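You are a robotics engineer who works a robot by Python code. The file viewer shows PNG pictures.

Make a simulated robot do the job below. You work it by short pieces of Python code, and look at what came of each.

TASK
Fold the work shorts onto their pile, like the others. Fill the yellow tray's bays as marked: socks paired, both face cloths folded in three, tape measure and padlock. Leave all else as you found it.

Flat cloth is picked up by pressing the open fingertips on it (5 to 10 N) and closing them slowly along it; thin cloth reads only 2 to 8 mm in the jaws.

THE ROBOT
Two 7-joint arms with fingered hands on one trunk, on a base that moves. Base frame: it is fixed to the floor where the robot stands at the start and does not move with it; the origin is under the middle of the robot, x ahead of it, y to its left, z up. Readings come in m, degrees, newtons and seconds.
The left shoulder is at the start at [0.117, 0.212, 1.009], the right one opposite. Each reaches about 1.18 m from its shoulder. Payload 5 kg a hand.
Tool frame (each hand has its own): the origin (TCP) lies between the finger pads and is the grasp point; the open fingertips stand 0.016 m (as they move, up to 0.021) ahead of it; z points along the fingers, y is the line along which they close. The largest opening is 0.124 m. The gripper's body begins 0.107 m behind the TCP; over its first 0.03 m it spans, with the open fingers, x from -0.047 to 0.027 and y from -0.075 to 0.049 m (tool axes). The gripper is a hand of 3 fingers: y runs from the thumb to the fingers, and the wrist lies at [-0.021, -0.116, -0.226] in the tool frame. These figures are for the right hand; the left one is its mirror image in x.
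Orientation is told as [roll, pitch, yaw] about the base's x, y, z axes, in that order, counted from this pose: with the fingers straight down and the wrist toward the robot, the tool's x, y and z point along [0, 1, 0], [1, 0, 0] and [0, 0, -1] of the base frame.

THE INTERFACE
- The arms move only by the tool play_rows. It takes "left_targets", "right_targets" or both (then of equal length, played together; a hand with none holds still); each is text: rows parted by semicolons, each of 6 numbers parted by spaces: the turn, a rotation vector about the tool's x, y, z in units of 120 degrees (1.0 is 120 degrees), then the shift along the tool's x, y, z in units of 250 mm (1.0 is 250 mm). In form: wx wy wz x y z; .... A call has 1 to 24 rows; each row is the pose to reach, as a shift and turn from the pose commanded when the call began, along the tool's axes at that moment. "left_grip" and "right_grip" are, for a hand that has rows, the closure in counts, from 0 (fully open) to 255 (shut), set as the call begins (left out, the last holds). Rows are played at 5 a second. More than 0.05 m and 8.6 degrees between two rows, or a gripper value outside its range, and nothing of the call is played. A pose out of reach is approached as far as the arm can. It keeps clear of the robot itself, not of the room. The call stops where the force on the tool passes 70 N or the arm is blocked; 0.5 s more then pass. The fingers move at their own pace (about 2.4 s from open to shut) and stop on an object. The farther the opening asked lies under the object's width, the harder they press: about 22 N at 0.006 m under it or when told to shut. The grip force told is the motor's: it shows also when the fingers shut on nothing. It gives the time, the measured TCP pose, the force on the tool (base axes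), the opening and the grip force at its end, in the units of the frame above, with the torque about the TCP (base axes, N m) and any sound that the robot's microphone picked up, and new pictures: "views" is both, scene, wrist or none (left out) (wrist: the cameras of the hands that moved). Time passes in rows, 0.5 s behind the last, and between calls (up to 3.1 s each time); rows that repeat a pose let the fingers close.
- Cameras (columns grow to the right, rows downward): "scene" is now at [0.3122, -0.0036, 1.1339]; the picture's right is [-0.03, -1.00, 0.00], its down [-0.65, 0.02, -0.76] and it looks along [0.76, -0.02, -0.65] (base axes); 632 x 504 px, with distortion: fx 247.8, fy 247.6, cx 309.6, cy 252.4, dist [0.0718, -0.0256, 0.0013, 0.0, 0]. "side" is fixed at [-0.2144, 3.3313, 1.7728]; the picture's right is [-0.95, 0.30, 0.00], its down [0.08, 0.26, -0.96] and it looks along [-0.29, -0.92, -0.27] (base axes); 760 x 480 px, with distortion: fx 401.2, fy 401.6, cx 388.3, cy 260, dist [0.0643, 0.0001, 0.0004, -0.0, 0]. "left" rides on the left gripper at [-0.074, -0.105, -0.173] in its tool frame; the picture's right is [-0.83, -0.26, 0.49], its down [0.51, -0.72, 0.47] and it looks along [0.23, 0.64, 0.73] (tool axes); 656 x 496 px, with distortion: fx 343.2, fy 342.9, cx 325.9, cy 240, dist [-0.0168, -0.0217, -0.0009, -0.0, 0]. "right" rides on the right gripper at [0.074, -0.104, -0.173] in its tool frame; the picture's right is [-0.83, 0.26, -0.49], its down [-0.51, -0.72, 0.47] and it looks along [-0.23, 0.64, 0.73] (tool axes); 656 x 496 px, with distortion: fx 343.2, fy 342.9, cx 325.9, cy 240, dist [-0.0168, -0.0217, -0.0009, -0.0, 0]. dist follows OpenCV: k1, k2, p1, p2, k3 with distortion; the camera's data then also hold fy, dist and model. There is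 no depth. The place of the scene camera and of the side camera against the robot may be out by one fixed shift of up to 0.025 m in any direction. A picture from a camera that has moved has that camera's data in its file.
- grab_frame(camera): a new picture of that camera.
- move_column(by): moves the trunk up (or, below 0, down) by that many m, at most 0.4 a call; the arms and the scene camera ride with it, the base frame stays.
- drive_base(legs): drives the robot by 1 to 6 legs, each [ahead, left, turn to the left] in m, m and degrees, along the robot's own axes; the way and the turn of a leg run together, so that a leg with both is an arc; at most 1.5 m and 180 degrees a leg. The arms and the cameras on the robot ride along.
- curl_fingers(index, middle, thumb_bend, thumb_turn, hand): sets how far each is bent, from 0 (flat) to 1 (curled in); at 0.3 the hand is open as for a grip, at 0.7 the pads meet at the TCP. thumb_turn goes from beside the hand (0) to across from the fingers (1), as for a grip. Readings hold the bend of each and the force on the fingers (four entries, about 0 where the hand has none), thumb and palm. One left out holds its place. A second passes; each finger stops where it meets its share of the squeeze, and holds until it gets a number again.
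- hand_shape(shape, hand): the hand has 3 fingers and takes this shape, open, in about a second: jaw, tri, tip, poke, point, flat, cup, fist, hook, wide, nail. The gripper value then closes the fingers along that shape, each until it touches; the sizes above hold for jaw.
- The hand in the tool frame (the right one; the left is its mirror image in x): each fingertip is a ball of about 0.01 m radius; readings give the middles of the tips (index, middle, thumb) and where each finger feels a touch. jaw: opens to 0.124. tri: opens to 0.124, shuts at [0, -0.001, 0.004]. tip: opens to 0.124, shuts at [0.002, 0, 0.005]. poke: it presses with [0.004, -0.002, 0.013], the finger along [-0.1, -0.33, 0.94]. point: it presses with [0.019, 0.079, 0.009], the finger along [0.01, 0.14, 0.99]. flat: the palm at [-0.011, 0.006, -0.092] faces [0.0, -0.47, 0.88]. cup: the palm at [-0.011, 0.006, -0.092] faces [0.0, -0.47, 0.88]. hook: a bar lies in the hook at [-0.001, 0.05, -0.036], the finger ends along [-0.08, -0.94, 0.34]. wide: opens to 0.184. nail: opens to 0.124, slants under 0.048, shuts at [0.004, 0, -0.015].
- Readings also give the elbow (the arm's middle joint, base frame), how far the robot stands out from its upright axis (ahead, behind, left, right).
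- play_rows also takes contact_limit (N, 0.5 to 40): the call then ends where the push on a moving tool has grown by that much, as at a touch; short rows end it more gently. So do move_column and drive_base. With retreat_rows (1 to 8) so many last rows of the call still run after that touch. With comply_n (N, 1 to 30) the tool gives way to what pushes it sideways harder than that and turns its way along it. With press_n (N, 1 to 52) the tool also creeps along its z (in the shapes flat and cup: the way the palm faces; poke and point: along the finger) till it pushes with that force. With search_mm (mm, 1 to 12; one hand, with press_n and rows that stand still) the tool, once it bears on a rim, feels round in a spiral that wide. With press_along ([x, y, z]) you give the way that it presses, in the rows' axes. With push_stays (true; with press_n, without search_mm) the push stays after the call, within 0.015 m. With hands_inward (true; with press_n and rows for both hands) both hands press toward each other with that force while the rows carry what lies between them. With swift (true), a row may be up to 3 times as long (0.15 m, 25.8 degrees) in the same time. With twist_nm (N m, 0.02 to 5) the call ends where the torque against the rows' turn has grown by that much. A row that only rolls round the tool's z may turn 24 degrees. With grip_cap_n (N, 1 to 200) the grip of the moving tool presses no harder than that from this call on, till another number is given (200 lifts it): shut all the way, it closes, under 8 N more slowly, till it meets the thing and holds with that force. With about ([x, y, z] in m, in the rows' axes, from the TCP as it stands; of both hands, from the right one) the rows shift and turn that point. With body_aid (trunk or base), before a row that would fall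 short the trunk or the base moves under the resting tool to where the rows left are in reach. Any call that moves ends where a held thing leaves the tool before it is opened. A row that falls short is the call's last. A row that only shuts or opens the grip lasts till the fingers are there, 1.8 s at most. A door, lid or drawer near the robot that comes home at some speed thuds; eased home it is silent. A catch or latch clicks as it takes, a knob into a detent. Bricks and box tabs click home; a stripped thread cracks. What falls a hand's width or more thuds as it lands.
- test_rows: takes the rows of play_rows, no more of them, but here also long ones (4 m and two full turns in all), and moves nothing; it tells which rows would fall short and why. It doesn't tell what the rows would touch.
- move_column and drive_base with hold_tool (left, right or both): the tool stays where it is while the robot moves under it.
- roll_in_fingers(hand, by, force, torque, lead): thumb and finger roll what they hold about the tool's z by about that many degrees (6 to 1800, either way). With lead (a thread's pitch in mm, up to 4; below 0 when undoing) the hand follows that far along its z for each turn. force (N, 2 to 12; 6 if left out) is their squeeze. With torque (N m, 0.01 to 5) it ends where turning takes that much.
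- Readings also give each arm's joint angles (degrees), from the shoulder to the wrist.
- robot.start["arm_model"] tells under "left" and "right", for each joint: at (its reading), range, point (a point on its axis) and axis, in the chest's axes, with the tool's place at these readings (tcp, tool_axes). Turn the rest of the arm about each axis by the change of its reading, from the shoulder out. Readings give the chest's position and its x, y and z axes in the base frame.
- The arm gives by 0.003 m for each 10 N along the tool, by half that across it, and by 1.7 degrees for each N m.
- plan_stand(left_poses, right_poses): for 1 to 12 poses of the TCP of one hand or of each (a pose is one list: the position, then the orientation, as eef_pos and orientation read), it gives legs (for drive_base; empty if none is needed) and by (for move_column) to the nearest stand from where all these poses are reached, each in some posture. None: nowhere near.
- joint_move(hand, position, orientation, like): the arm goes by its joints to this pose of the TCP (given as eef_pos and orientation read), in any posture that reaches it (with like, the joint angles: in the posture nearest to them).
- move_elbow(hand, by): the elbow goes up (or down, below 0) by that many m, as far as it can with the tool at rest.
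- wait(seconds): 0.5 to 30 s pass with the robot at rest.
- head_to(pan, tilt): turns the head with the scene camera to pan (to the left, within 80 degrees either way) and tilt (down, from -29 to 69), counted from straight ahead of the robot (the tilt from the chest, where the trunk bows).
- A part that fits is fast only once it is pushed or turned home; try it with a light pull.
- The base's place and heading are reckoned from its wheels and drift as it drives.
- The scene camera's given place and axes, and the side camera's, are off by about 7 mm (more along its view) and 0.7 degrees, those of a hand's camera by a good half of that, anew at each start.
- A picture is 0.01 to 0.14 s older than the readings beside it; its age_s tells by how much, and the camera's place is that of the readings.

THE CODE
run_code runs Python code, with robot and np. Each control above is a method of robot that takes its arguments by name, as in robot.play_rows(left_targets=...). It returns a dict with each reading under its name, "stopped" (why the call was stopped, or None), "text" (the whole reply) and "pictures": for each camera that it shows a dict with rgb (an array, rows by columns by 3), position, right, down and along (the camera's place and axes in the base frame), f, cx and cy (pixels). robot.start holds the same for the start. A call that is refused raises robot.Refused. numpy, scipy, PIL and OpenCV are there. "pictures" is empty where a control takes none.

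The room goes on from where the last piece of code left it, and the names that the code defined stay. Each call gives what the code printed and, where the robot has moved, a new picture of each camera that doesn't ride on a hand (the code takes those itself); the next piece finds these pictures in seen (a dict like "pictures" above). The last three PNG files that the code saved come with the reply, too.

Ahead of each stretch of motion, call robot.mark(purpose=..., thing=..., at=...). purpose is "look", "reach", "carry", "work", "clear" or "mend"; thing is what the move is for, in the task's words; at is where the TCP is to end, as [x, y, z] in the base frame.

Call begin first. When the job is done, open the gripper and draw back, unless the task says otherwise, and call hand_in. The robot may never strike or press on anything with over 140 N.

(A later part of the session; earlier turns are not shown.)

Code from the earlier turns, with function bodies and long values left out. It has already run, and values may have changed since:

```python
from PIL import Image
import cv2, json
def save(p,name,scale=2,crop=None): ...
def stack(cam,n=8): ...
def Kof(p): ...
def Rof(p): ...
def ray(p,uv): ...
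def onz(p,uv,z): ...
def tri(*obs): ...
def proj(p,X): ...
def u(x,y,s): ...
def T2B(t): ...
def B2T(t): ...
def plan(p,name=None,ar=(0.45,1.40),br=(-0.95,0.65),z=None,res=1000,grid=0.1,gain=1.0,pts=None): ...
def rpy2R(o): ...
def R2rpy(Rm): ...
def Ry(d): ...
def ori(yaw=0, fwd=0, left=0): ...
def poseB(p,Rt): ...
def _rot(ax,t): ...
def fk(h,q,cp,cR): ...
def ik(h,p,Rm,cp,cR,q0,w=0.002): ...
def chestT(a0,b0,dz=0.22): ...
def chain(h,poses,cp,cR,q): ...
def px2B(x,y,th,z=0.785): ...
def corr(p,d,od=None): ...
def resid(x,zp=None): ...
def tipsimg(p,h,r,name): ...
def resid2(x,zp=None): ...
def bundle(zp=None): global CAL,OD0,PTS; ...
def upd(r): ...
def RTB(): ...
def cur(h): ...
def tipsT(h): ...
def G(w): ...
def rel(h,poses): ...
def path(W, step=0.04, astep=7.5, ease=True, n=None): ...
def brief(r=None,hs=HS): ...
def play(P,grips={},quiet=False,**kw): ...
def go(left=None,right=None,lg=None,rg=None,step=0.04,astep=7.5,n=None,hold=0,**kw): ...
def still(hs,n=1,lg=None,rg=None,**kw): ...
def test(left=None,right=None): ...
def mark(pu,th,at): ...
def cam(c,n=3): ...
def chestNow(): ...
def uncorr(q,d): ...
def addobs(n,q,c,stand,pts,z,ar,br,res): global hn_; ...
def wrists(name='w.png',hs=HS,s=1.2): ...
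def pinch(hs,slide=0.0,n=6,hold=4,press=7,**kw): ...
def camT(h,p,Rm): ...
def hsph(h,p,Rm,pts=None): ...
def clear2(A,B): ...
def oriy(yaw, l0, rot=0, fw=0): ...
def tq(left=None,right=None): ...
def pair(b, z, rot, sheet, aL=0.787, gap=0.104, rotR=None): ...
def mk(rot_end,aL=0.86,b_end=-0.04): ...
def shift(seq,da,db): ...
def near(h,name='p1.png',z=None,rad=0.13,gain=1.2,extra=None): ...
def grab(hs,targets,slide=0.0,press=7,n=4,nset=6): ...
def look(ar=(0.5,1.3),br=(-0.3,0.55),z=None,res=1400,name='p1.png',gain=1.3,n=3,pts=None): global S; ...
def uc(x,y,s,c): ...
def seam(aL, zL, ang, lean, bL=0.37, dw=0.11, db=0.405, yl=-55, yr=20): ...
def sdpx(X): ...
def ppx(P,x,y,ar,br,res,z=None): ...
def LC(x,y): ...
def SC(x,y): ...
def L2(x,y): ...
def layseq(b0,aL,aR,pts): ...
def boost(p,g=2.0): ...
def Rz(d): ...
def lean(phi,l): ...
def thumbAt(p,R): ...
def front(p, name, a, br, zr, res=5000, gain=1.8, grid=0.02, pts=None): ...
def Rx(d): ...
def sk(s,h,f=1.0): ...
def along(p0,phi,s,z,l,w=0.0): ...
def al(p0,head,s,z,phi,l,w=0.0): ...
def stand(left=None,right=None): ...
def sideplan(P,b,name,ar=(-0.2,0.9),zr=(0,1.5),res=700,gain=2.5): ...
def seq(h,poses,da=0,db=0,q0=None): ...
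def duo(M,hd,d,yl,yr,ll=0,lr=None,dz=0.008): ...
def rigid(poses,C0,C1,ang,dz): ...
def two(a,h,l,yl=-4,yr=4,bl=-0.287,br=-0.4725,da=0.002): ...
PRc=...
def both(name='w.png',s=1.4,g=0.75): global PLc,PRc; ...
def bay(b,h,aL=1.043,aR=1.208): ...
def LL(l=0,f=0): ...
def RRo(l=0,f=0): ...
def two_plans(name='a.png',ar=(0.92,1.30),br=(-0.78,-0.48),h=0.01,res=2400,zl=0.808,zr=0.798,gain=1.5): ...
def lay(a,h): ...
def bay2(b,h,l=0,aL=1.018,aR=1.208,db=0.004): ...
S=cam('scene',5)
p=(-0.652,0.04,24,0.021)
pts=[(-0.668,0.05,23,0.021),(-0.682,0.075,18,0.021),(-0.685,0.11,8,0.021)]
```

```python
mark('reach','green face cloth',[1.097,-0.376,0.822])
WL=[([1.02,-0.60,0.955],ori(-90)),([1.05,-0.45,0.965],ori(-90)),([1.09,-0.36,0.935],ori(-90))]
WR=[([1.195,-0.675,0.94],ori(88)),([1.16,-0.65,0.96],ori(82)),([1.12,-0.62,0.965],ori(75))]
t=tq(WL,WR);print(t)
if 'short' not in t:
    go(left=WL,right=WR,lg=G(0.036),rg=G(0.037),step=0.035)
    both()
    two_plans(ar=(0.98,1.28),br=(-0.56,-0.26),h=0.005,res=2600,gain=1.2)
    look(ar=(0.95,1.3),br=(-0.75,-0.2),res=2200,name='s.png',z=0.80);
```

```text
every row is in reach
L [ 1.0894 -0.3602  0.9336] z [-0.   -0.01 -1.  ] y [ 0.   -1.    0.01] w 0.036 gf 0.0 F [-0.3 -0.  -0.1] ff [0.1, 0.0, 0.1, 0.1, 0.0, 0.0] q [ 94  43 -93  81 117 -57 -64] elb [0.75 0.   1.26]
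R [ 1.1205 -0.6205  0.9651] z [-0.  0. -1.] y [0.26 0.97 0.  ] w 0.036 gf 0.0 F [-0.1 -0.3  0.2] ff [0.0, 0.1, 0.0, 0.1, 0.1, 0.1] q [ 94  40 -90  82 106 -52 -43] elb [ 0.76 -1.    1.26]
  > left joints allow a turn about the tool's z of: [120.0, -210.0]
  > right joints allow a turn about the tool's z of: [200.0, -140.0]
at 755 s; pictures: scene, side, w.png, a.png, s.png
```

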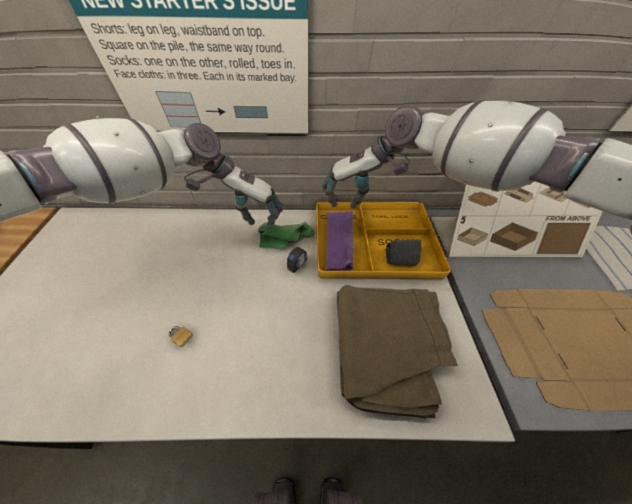

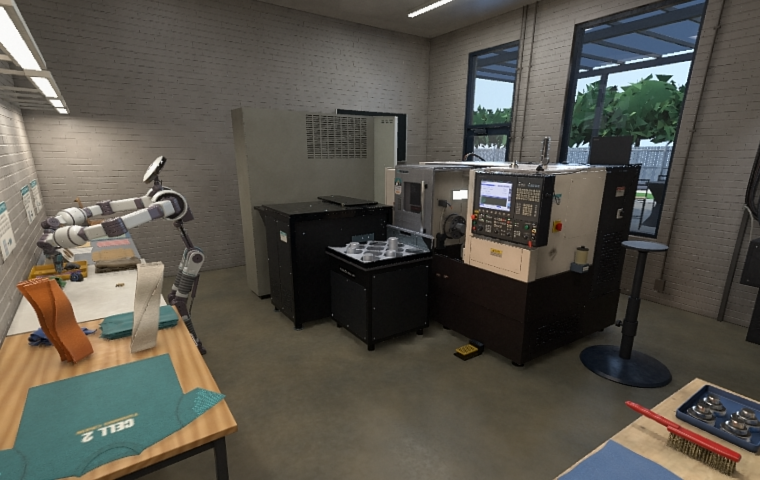

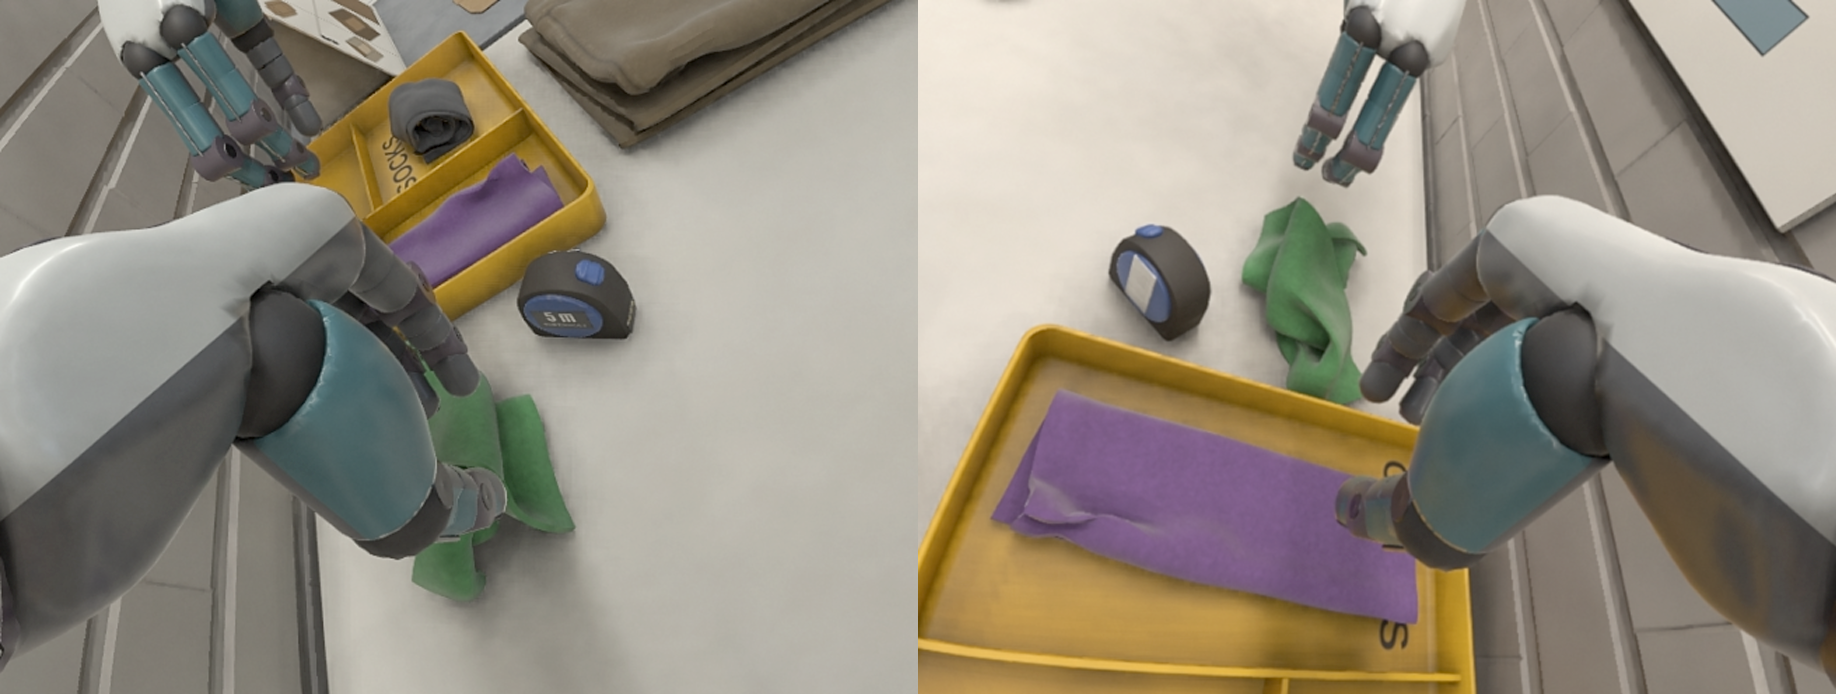

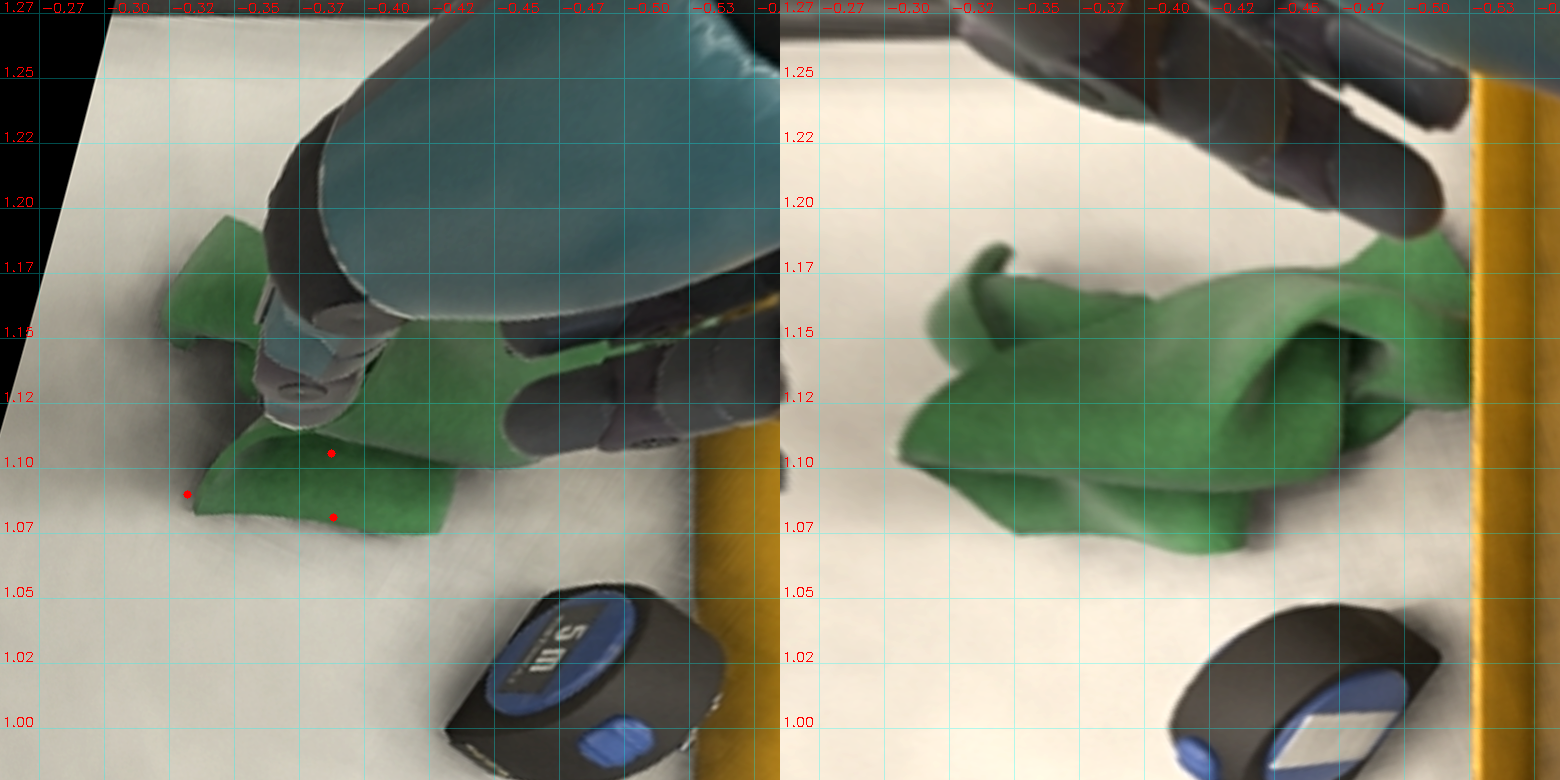

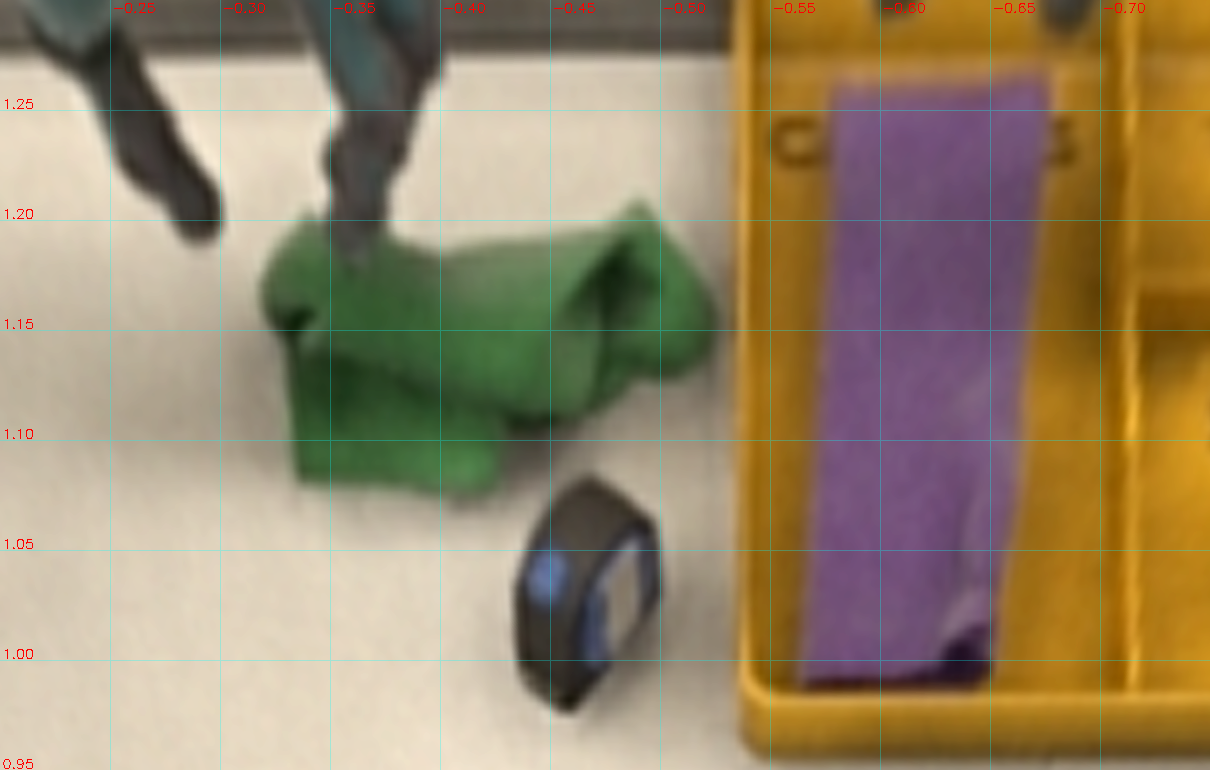

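```python
save(PRc,'b.png',6,crop=(30,290,190,420))
go(left=[([1.09,-0.368,0.88],ori(-92)),([1.091,-0.370,0.85],ori(-93))],lg=G(0.033),step=0.025)
near('left','p1.png',rad=0.08,z=0.813);
```

```text
L [ 1.0908 -0.3695  0.8504] z [-0.  0. -1.] y [-0.05 -1.    0.  ] w 0.0343 gf 0.0 F [-0.3  0.4  0.3] ff [0.0, 0.0, 0.1, 0.0, 0.0, 0.1] q [ 88  38 -93  74 117 -56 -72] elb [ 0.76 -0.03  1.21]
  > left joints allow a turn about the tool's z of: [120.0, -40.0]
at 757 s; pictures: scene, side, b.png, p1.png
```

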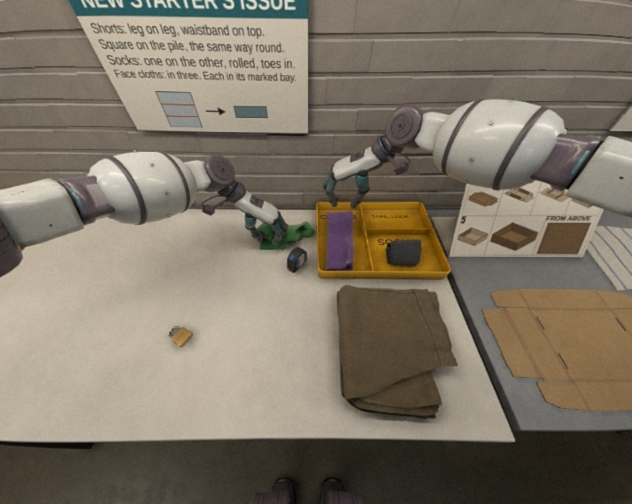

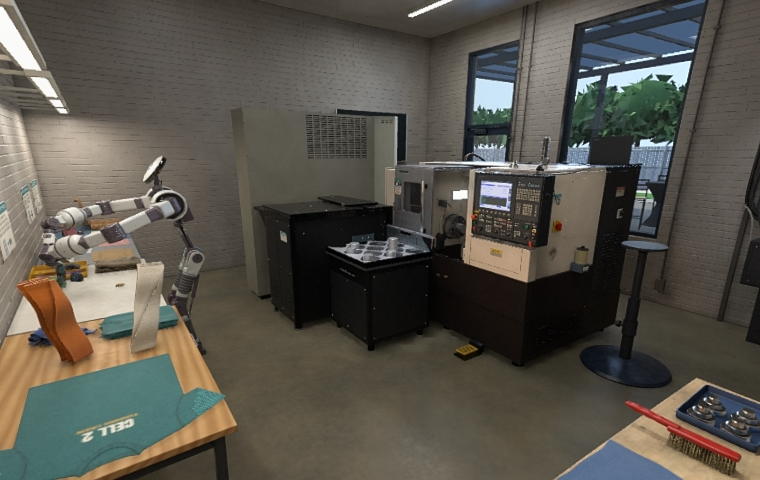

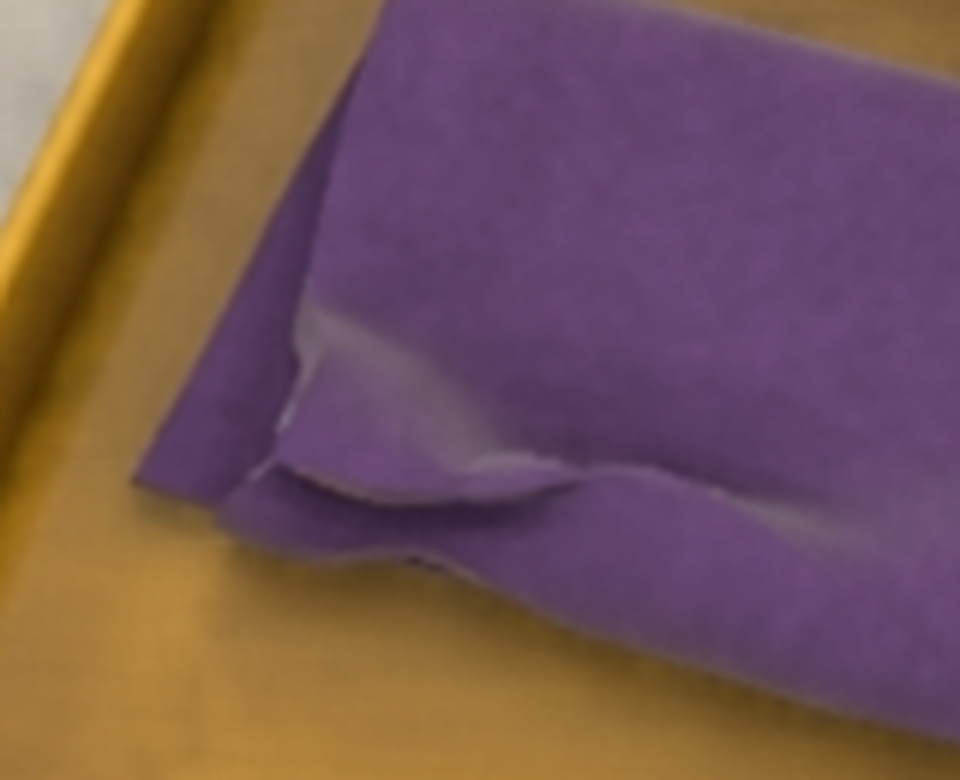

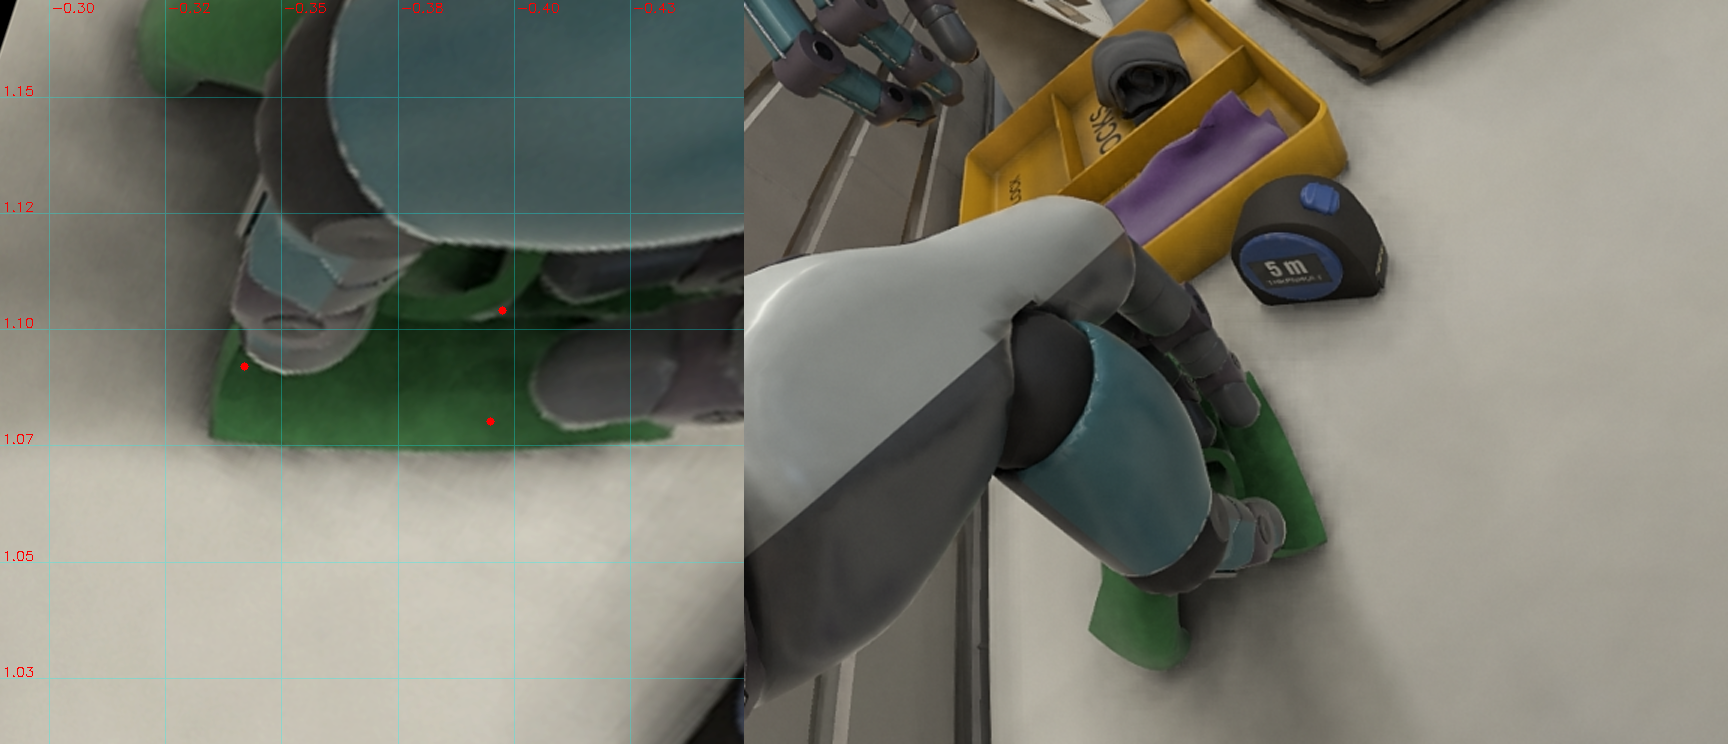

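```python
Rg=ori(-94,10,0)
go(left=[([1.079,-0.371,0.842],ori(-93,6)),([1.081,-0.372,0.829],Rg),([1.093,-0.373,0.828],Rg)],step=0.008,quiet=True)
near('left','p1.png',rad=0.08,z=0.813);
```

```text
at 758 s; pictures: scene, side, p1.png
```

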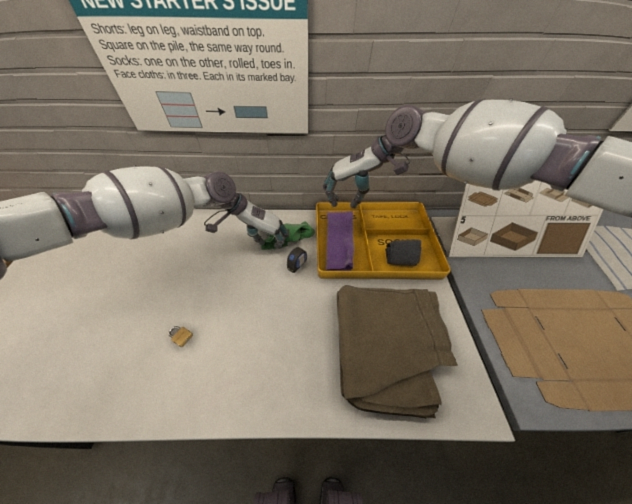

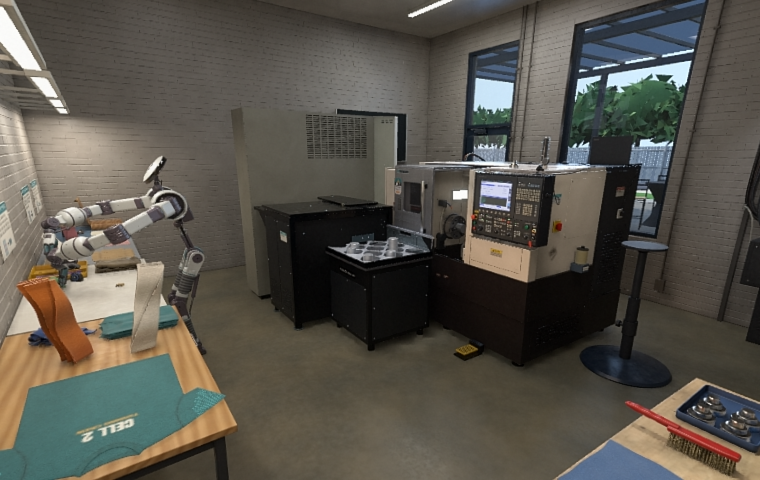

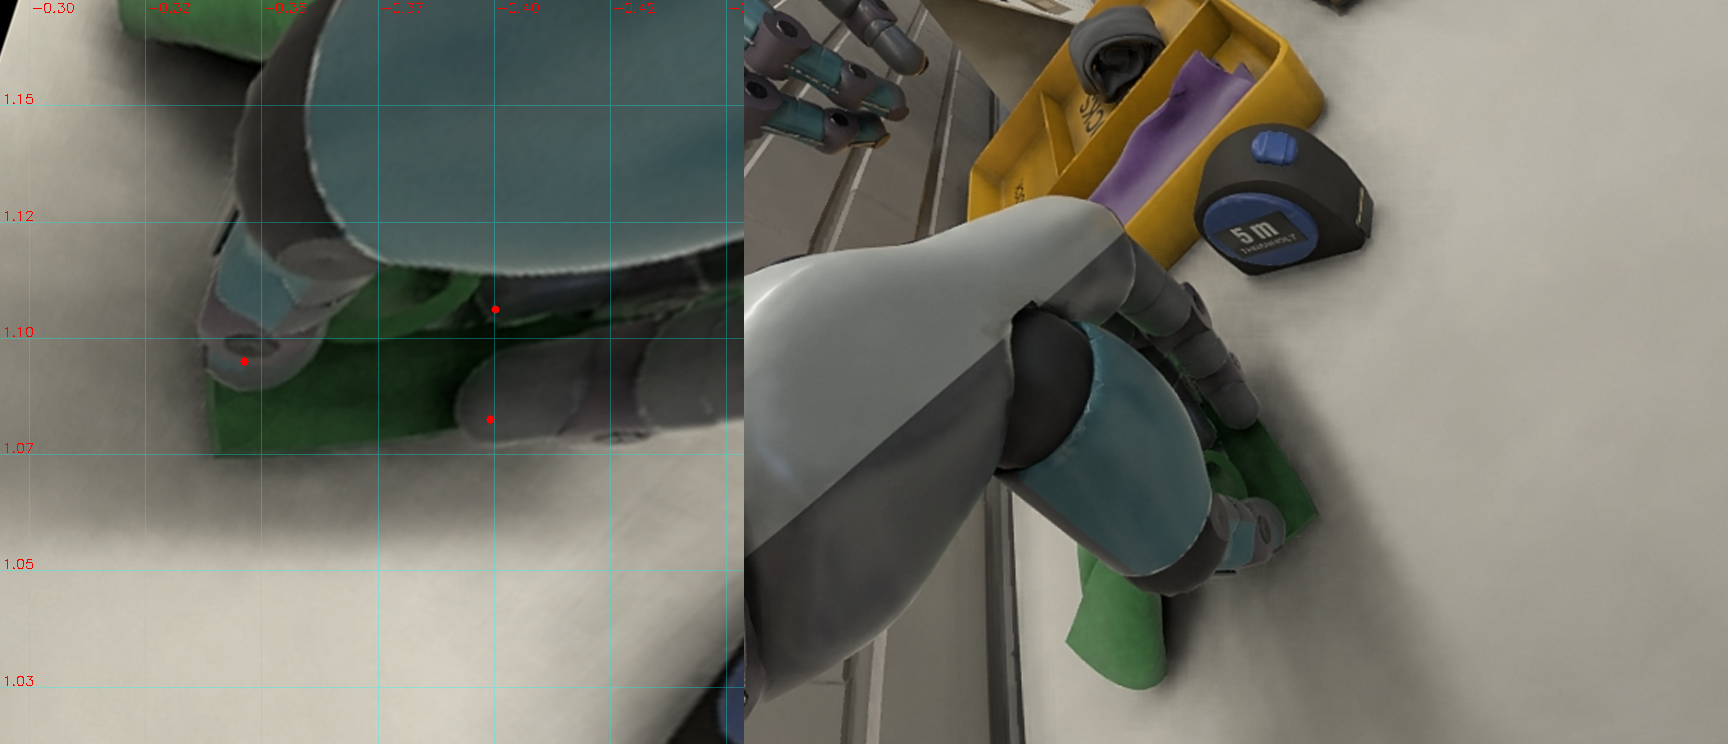

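```python
r=still(['left'],5,press_n=7,press_along=[float(x) for x in cur('left')[1].T@np.array([0,0,-1.])],quiet=True); print(cur('left')[0])
r=pinch(['left'],0,n=4,hold=4,press=7,press_along=[float(x) for x in cur('left')[1].T@np.array([0,0,-1.])])
mark('work','green face cloth: draw it open',[1.03,-0.20,0.95])
WL=[([1.095,-0.365,0.865],ori(-93,7)),([1.085,-0.31,0.93],ori(-91,3)),([1.05,-0.22,0.96],ori(-90))]
go(left=WL,step=0.025)
both()
S=cam('scene',3); save(S,'s.png',5,crop=(150,150,350,310))
```

```text
[ 1.0927 -0.3737  0.8275]
L [ 1.0933 -0.3747  0.8254] z [ 0.18 -0.   -0.98] y [-0.07 -1.   -0.01] w 0.0 gf 22.0 F [-0.4 -1.2  6.1] ff [0.0, 0.0, 0.0, 0.0, 0.0, 0.0] q [ 86  41 -94  80 110 -45 -74] elb [ 0.75 -0.01  1.2 ]
  > left_mean force: [-0.23, -1.26, 5.79]
  > right_mean force: [-0.05, -0.2, -0.32]
  > left joints allow a turn about the tool's z of: [130.0, -30.0]
L [ 1.0495 -0.2189  0.9575] z [-0.01 -0.   -1.  ] y [ 0. -1.  0.] w 0.0 gf 22.2 F [-0.3 -0.2 -0.3] ff [0.0, 0.0, 0.0, 0.1, 0.0, 0.0] q [ 93  56 -90  85 119 -64 -72] elb [0.68 0.08 1.27]
  > left joints allow a turn about the tool's z of: [120.0, -210.0]
at 765 s; pictures: scene, side, w.png, s.png
```

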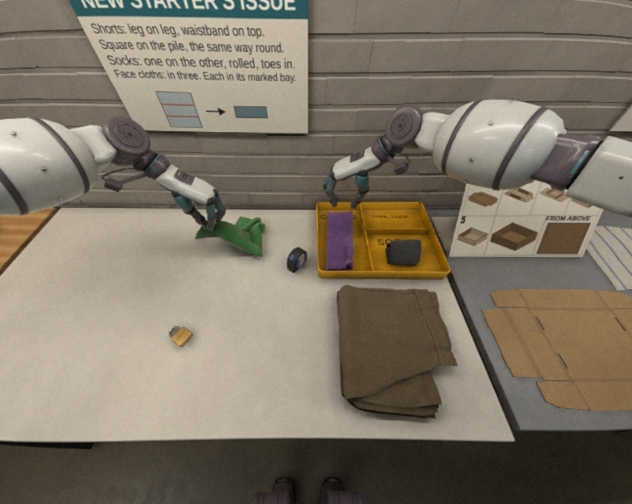

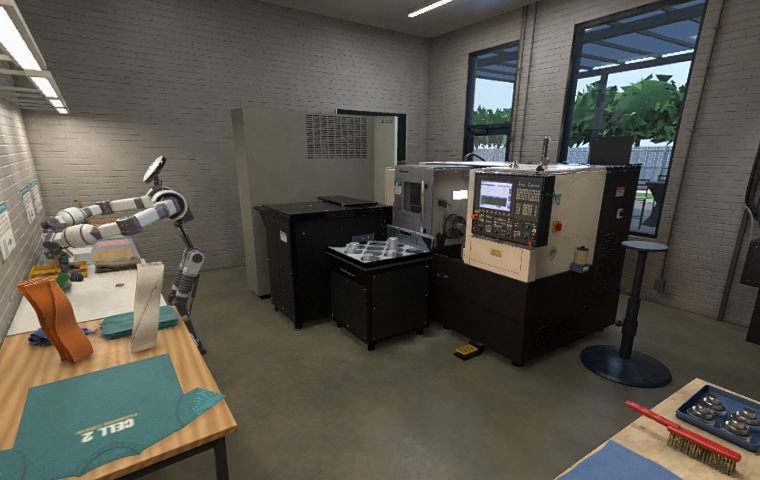

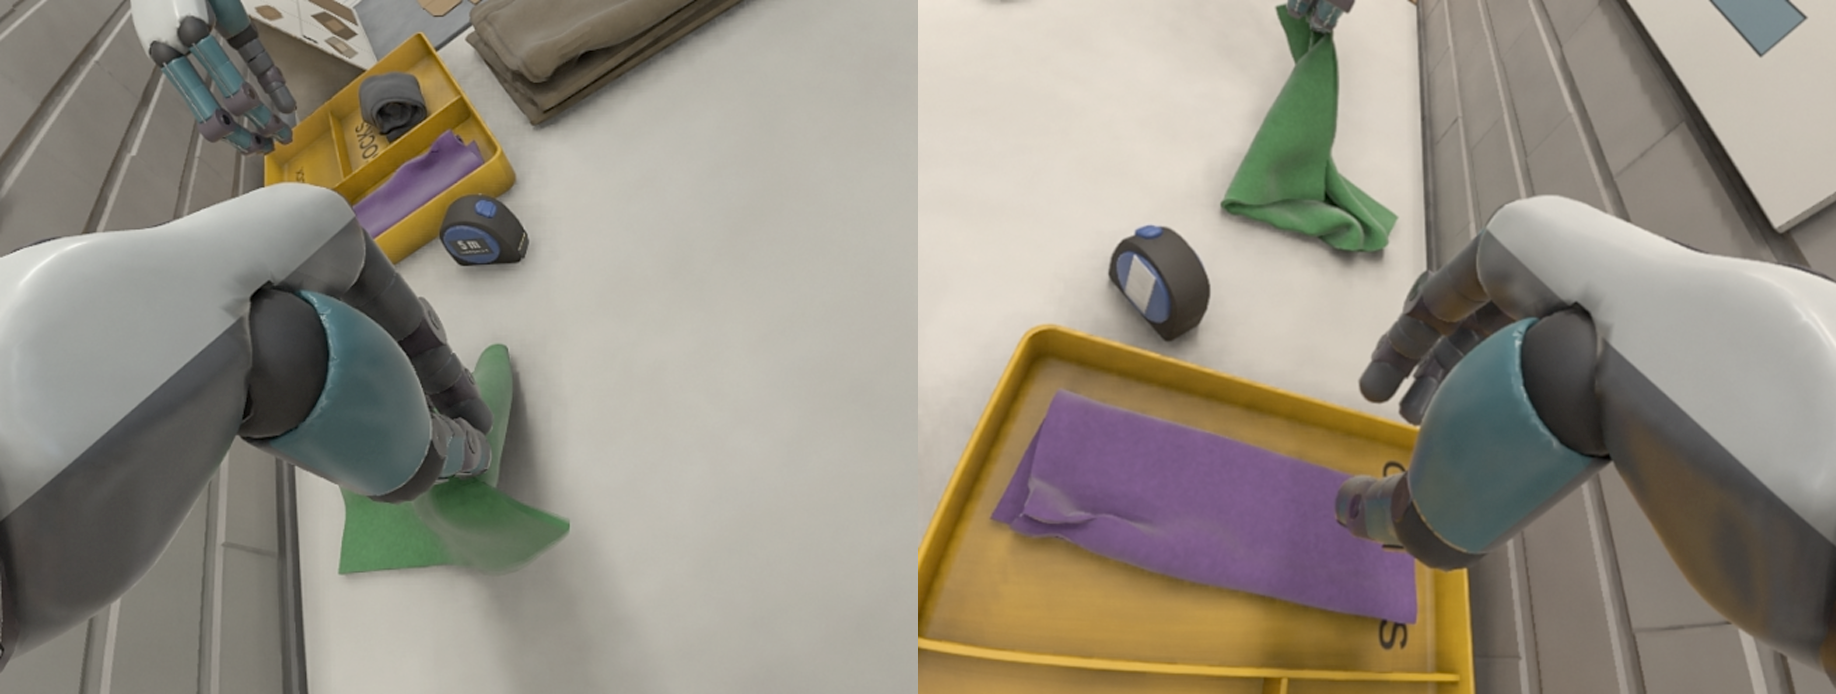

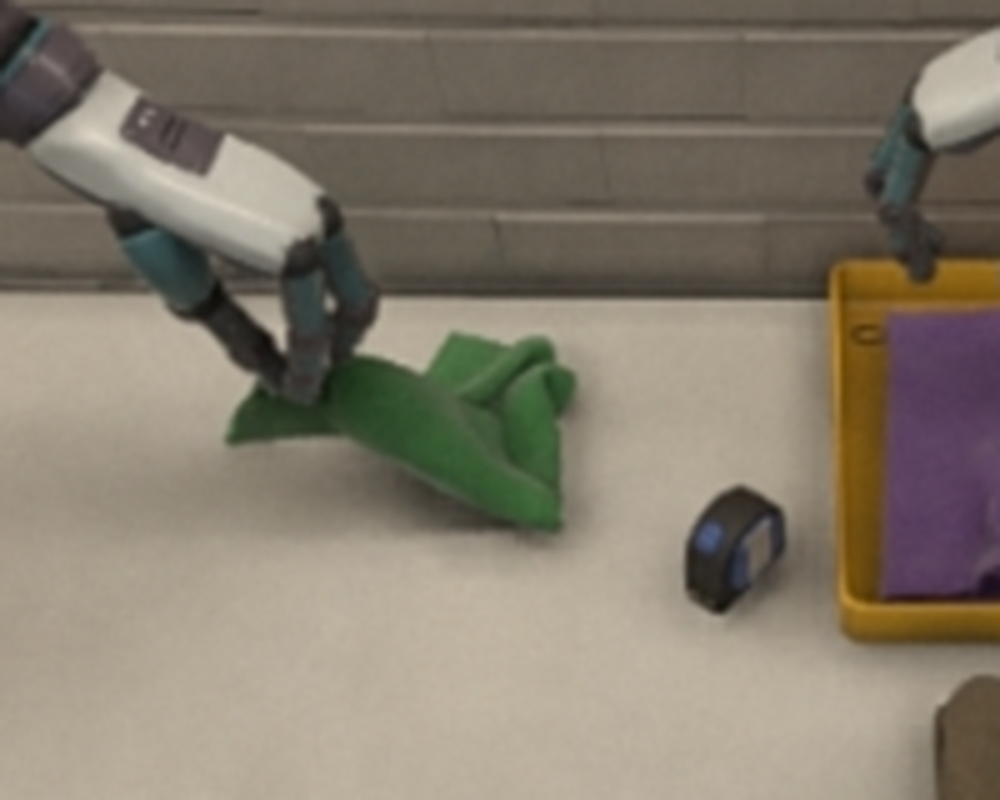

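```python
WL=[([1.03,-0.215,1.06],ori(-90)),([0.99,-0.20,1.16],ori(-90))]
WR=[([1.07,-0.55,0.97],ori(70)),([1.0,-0.46,0.975],ori(65))]
t=tq(WL,WR);print(t)
if 'short' not in t:
    go(left=WL,right=WR,step=0.03)
    both()
    S=cam('scene',3); save(S,'s.png',4,crop=(110,110,330,330))
    SD=robot.grab_frame(camera='side')['pictures']['side']; sideplan(SD,-0.2,'c.png',ar=(0.8,1.2),zr=(0.76,1.22),res=2000,gain=1.2)
```

```text
every row is in reach
L [ 0.9917 -0.2019  1.1599] z [-0.    0.01 -1.  ] y [ 0.   -1.   -0.01] w 0.0 gf 21.8 F [ 0.1  0.2 -0.8] ff [0.1, 0.1, 0.0, 0.0, 0.1, 0.0] q [107  65 -86  97 123 -75 -60] elb [0.62 0.12 1.35]
R [ 1.0002 -0.4594  0.9745] z [-0. -0. -1.] y [ 0.43  0.9  -0.  ] w 0.036 gf 0.1 F [-0.  -0.1 -0.1] ff [0.1, 0.0, 0.0, 0.0, 0.0, 0.1] q [100  35 -99 105  77 -42   8] elb [ 0.79 -0.97  1.29]
  > left joints allow a turn about the tool's z of: [130.0, -210.0]
  > right joints allow a turn about the tool's z of: [160.0, -180.0]
at 769 s; pictures: scene, side, w.png, s.png, c.png
```

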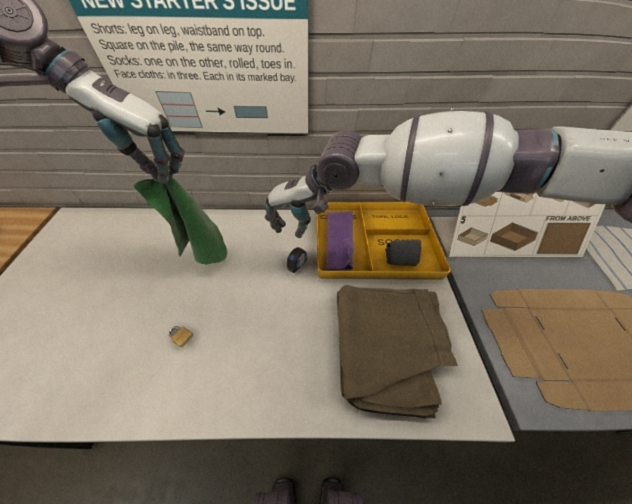

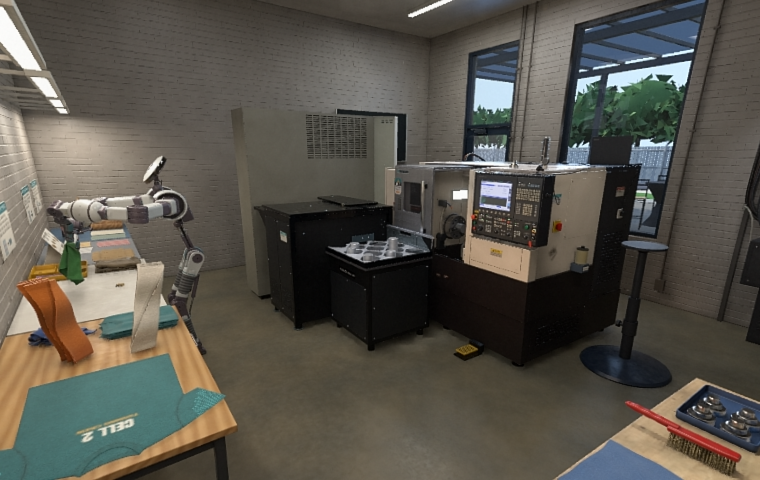

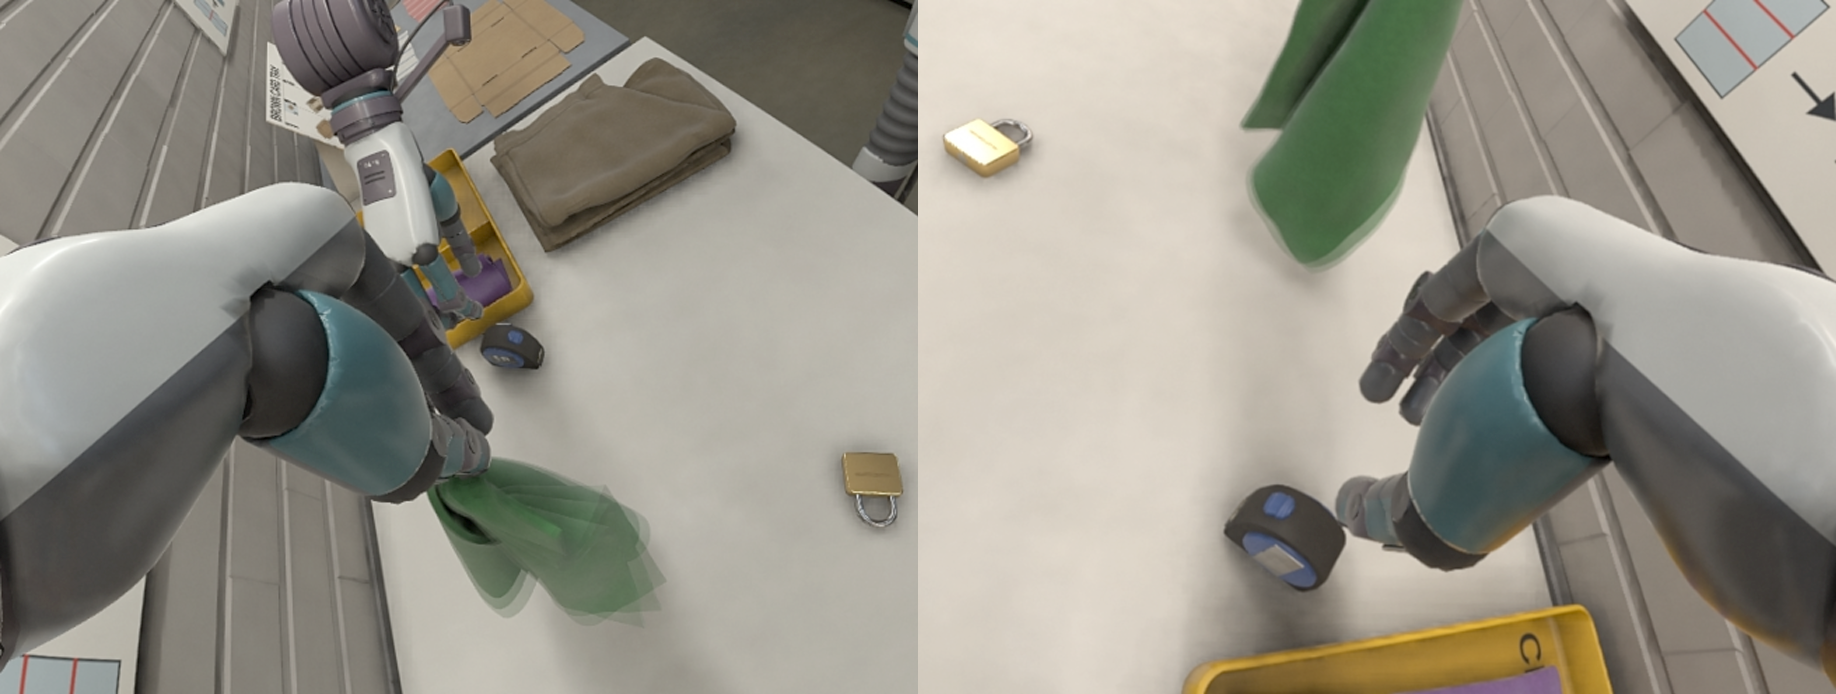

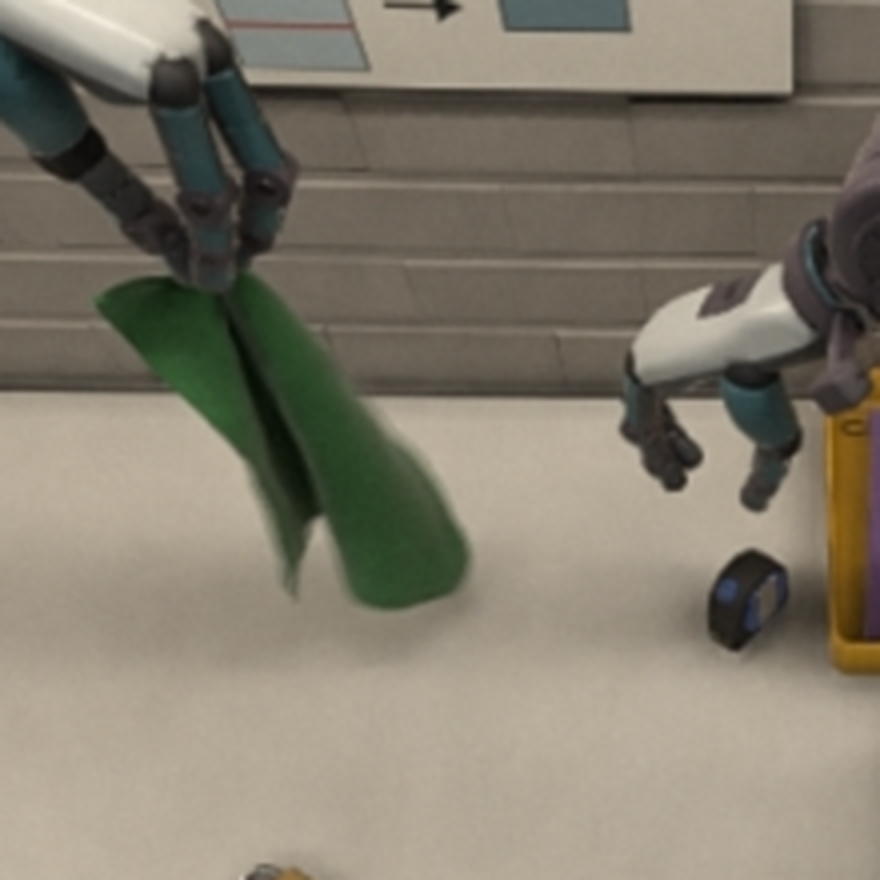

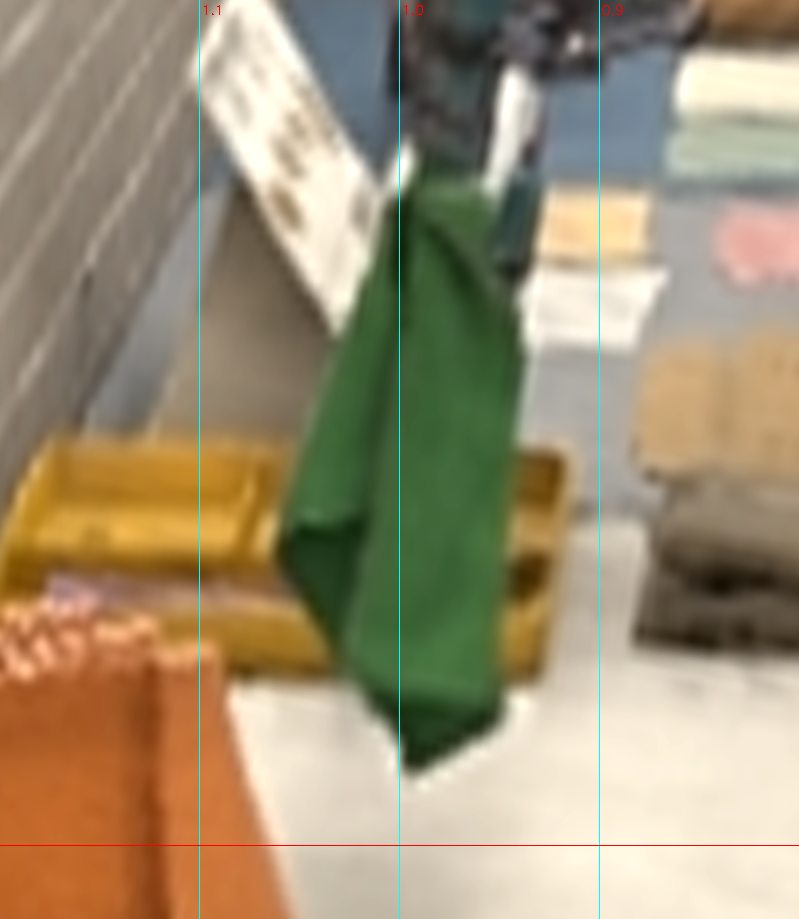

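```python
upd(robot.wait(seconds=2))
PLc=cam('left',2);PRc=cam('right',2);S=cam('scene',4)
g=lambda P,c,s,ga=0.55: cv2.resize(np.clip((P['rgb'][c[1]:c[3],c[0]:c[2]]/255.)**ga*255,0,255).astype(np.uint8),None,fx=s,fy=s,interpolation=cv2.INTER_CUBIC)
Image.fromarray(g(PLc,(270,290,510,490),4.5)).save('a.png')
Image.fromarray(g(PRc,(200,0,420,220),4.5)).save('b.png')
Image.fromarray(g(S,(120,160,240,280),8)).save('s.png')
```

```text
at 774 s; pictures: scene, side, a.png, b.png, s.png
```

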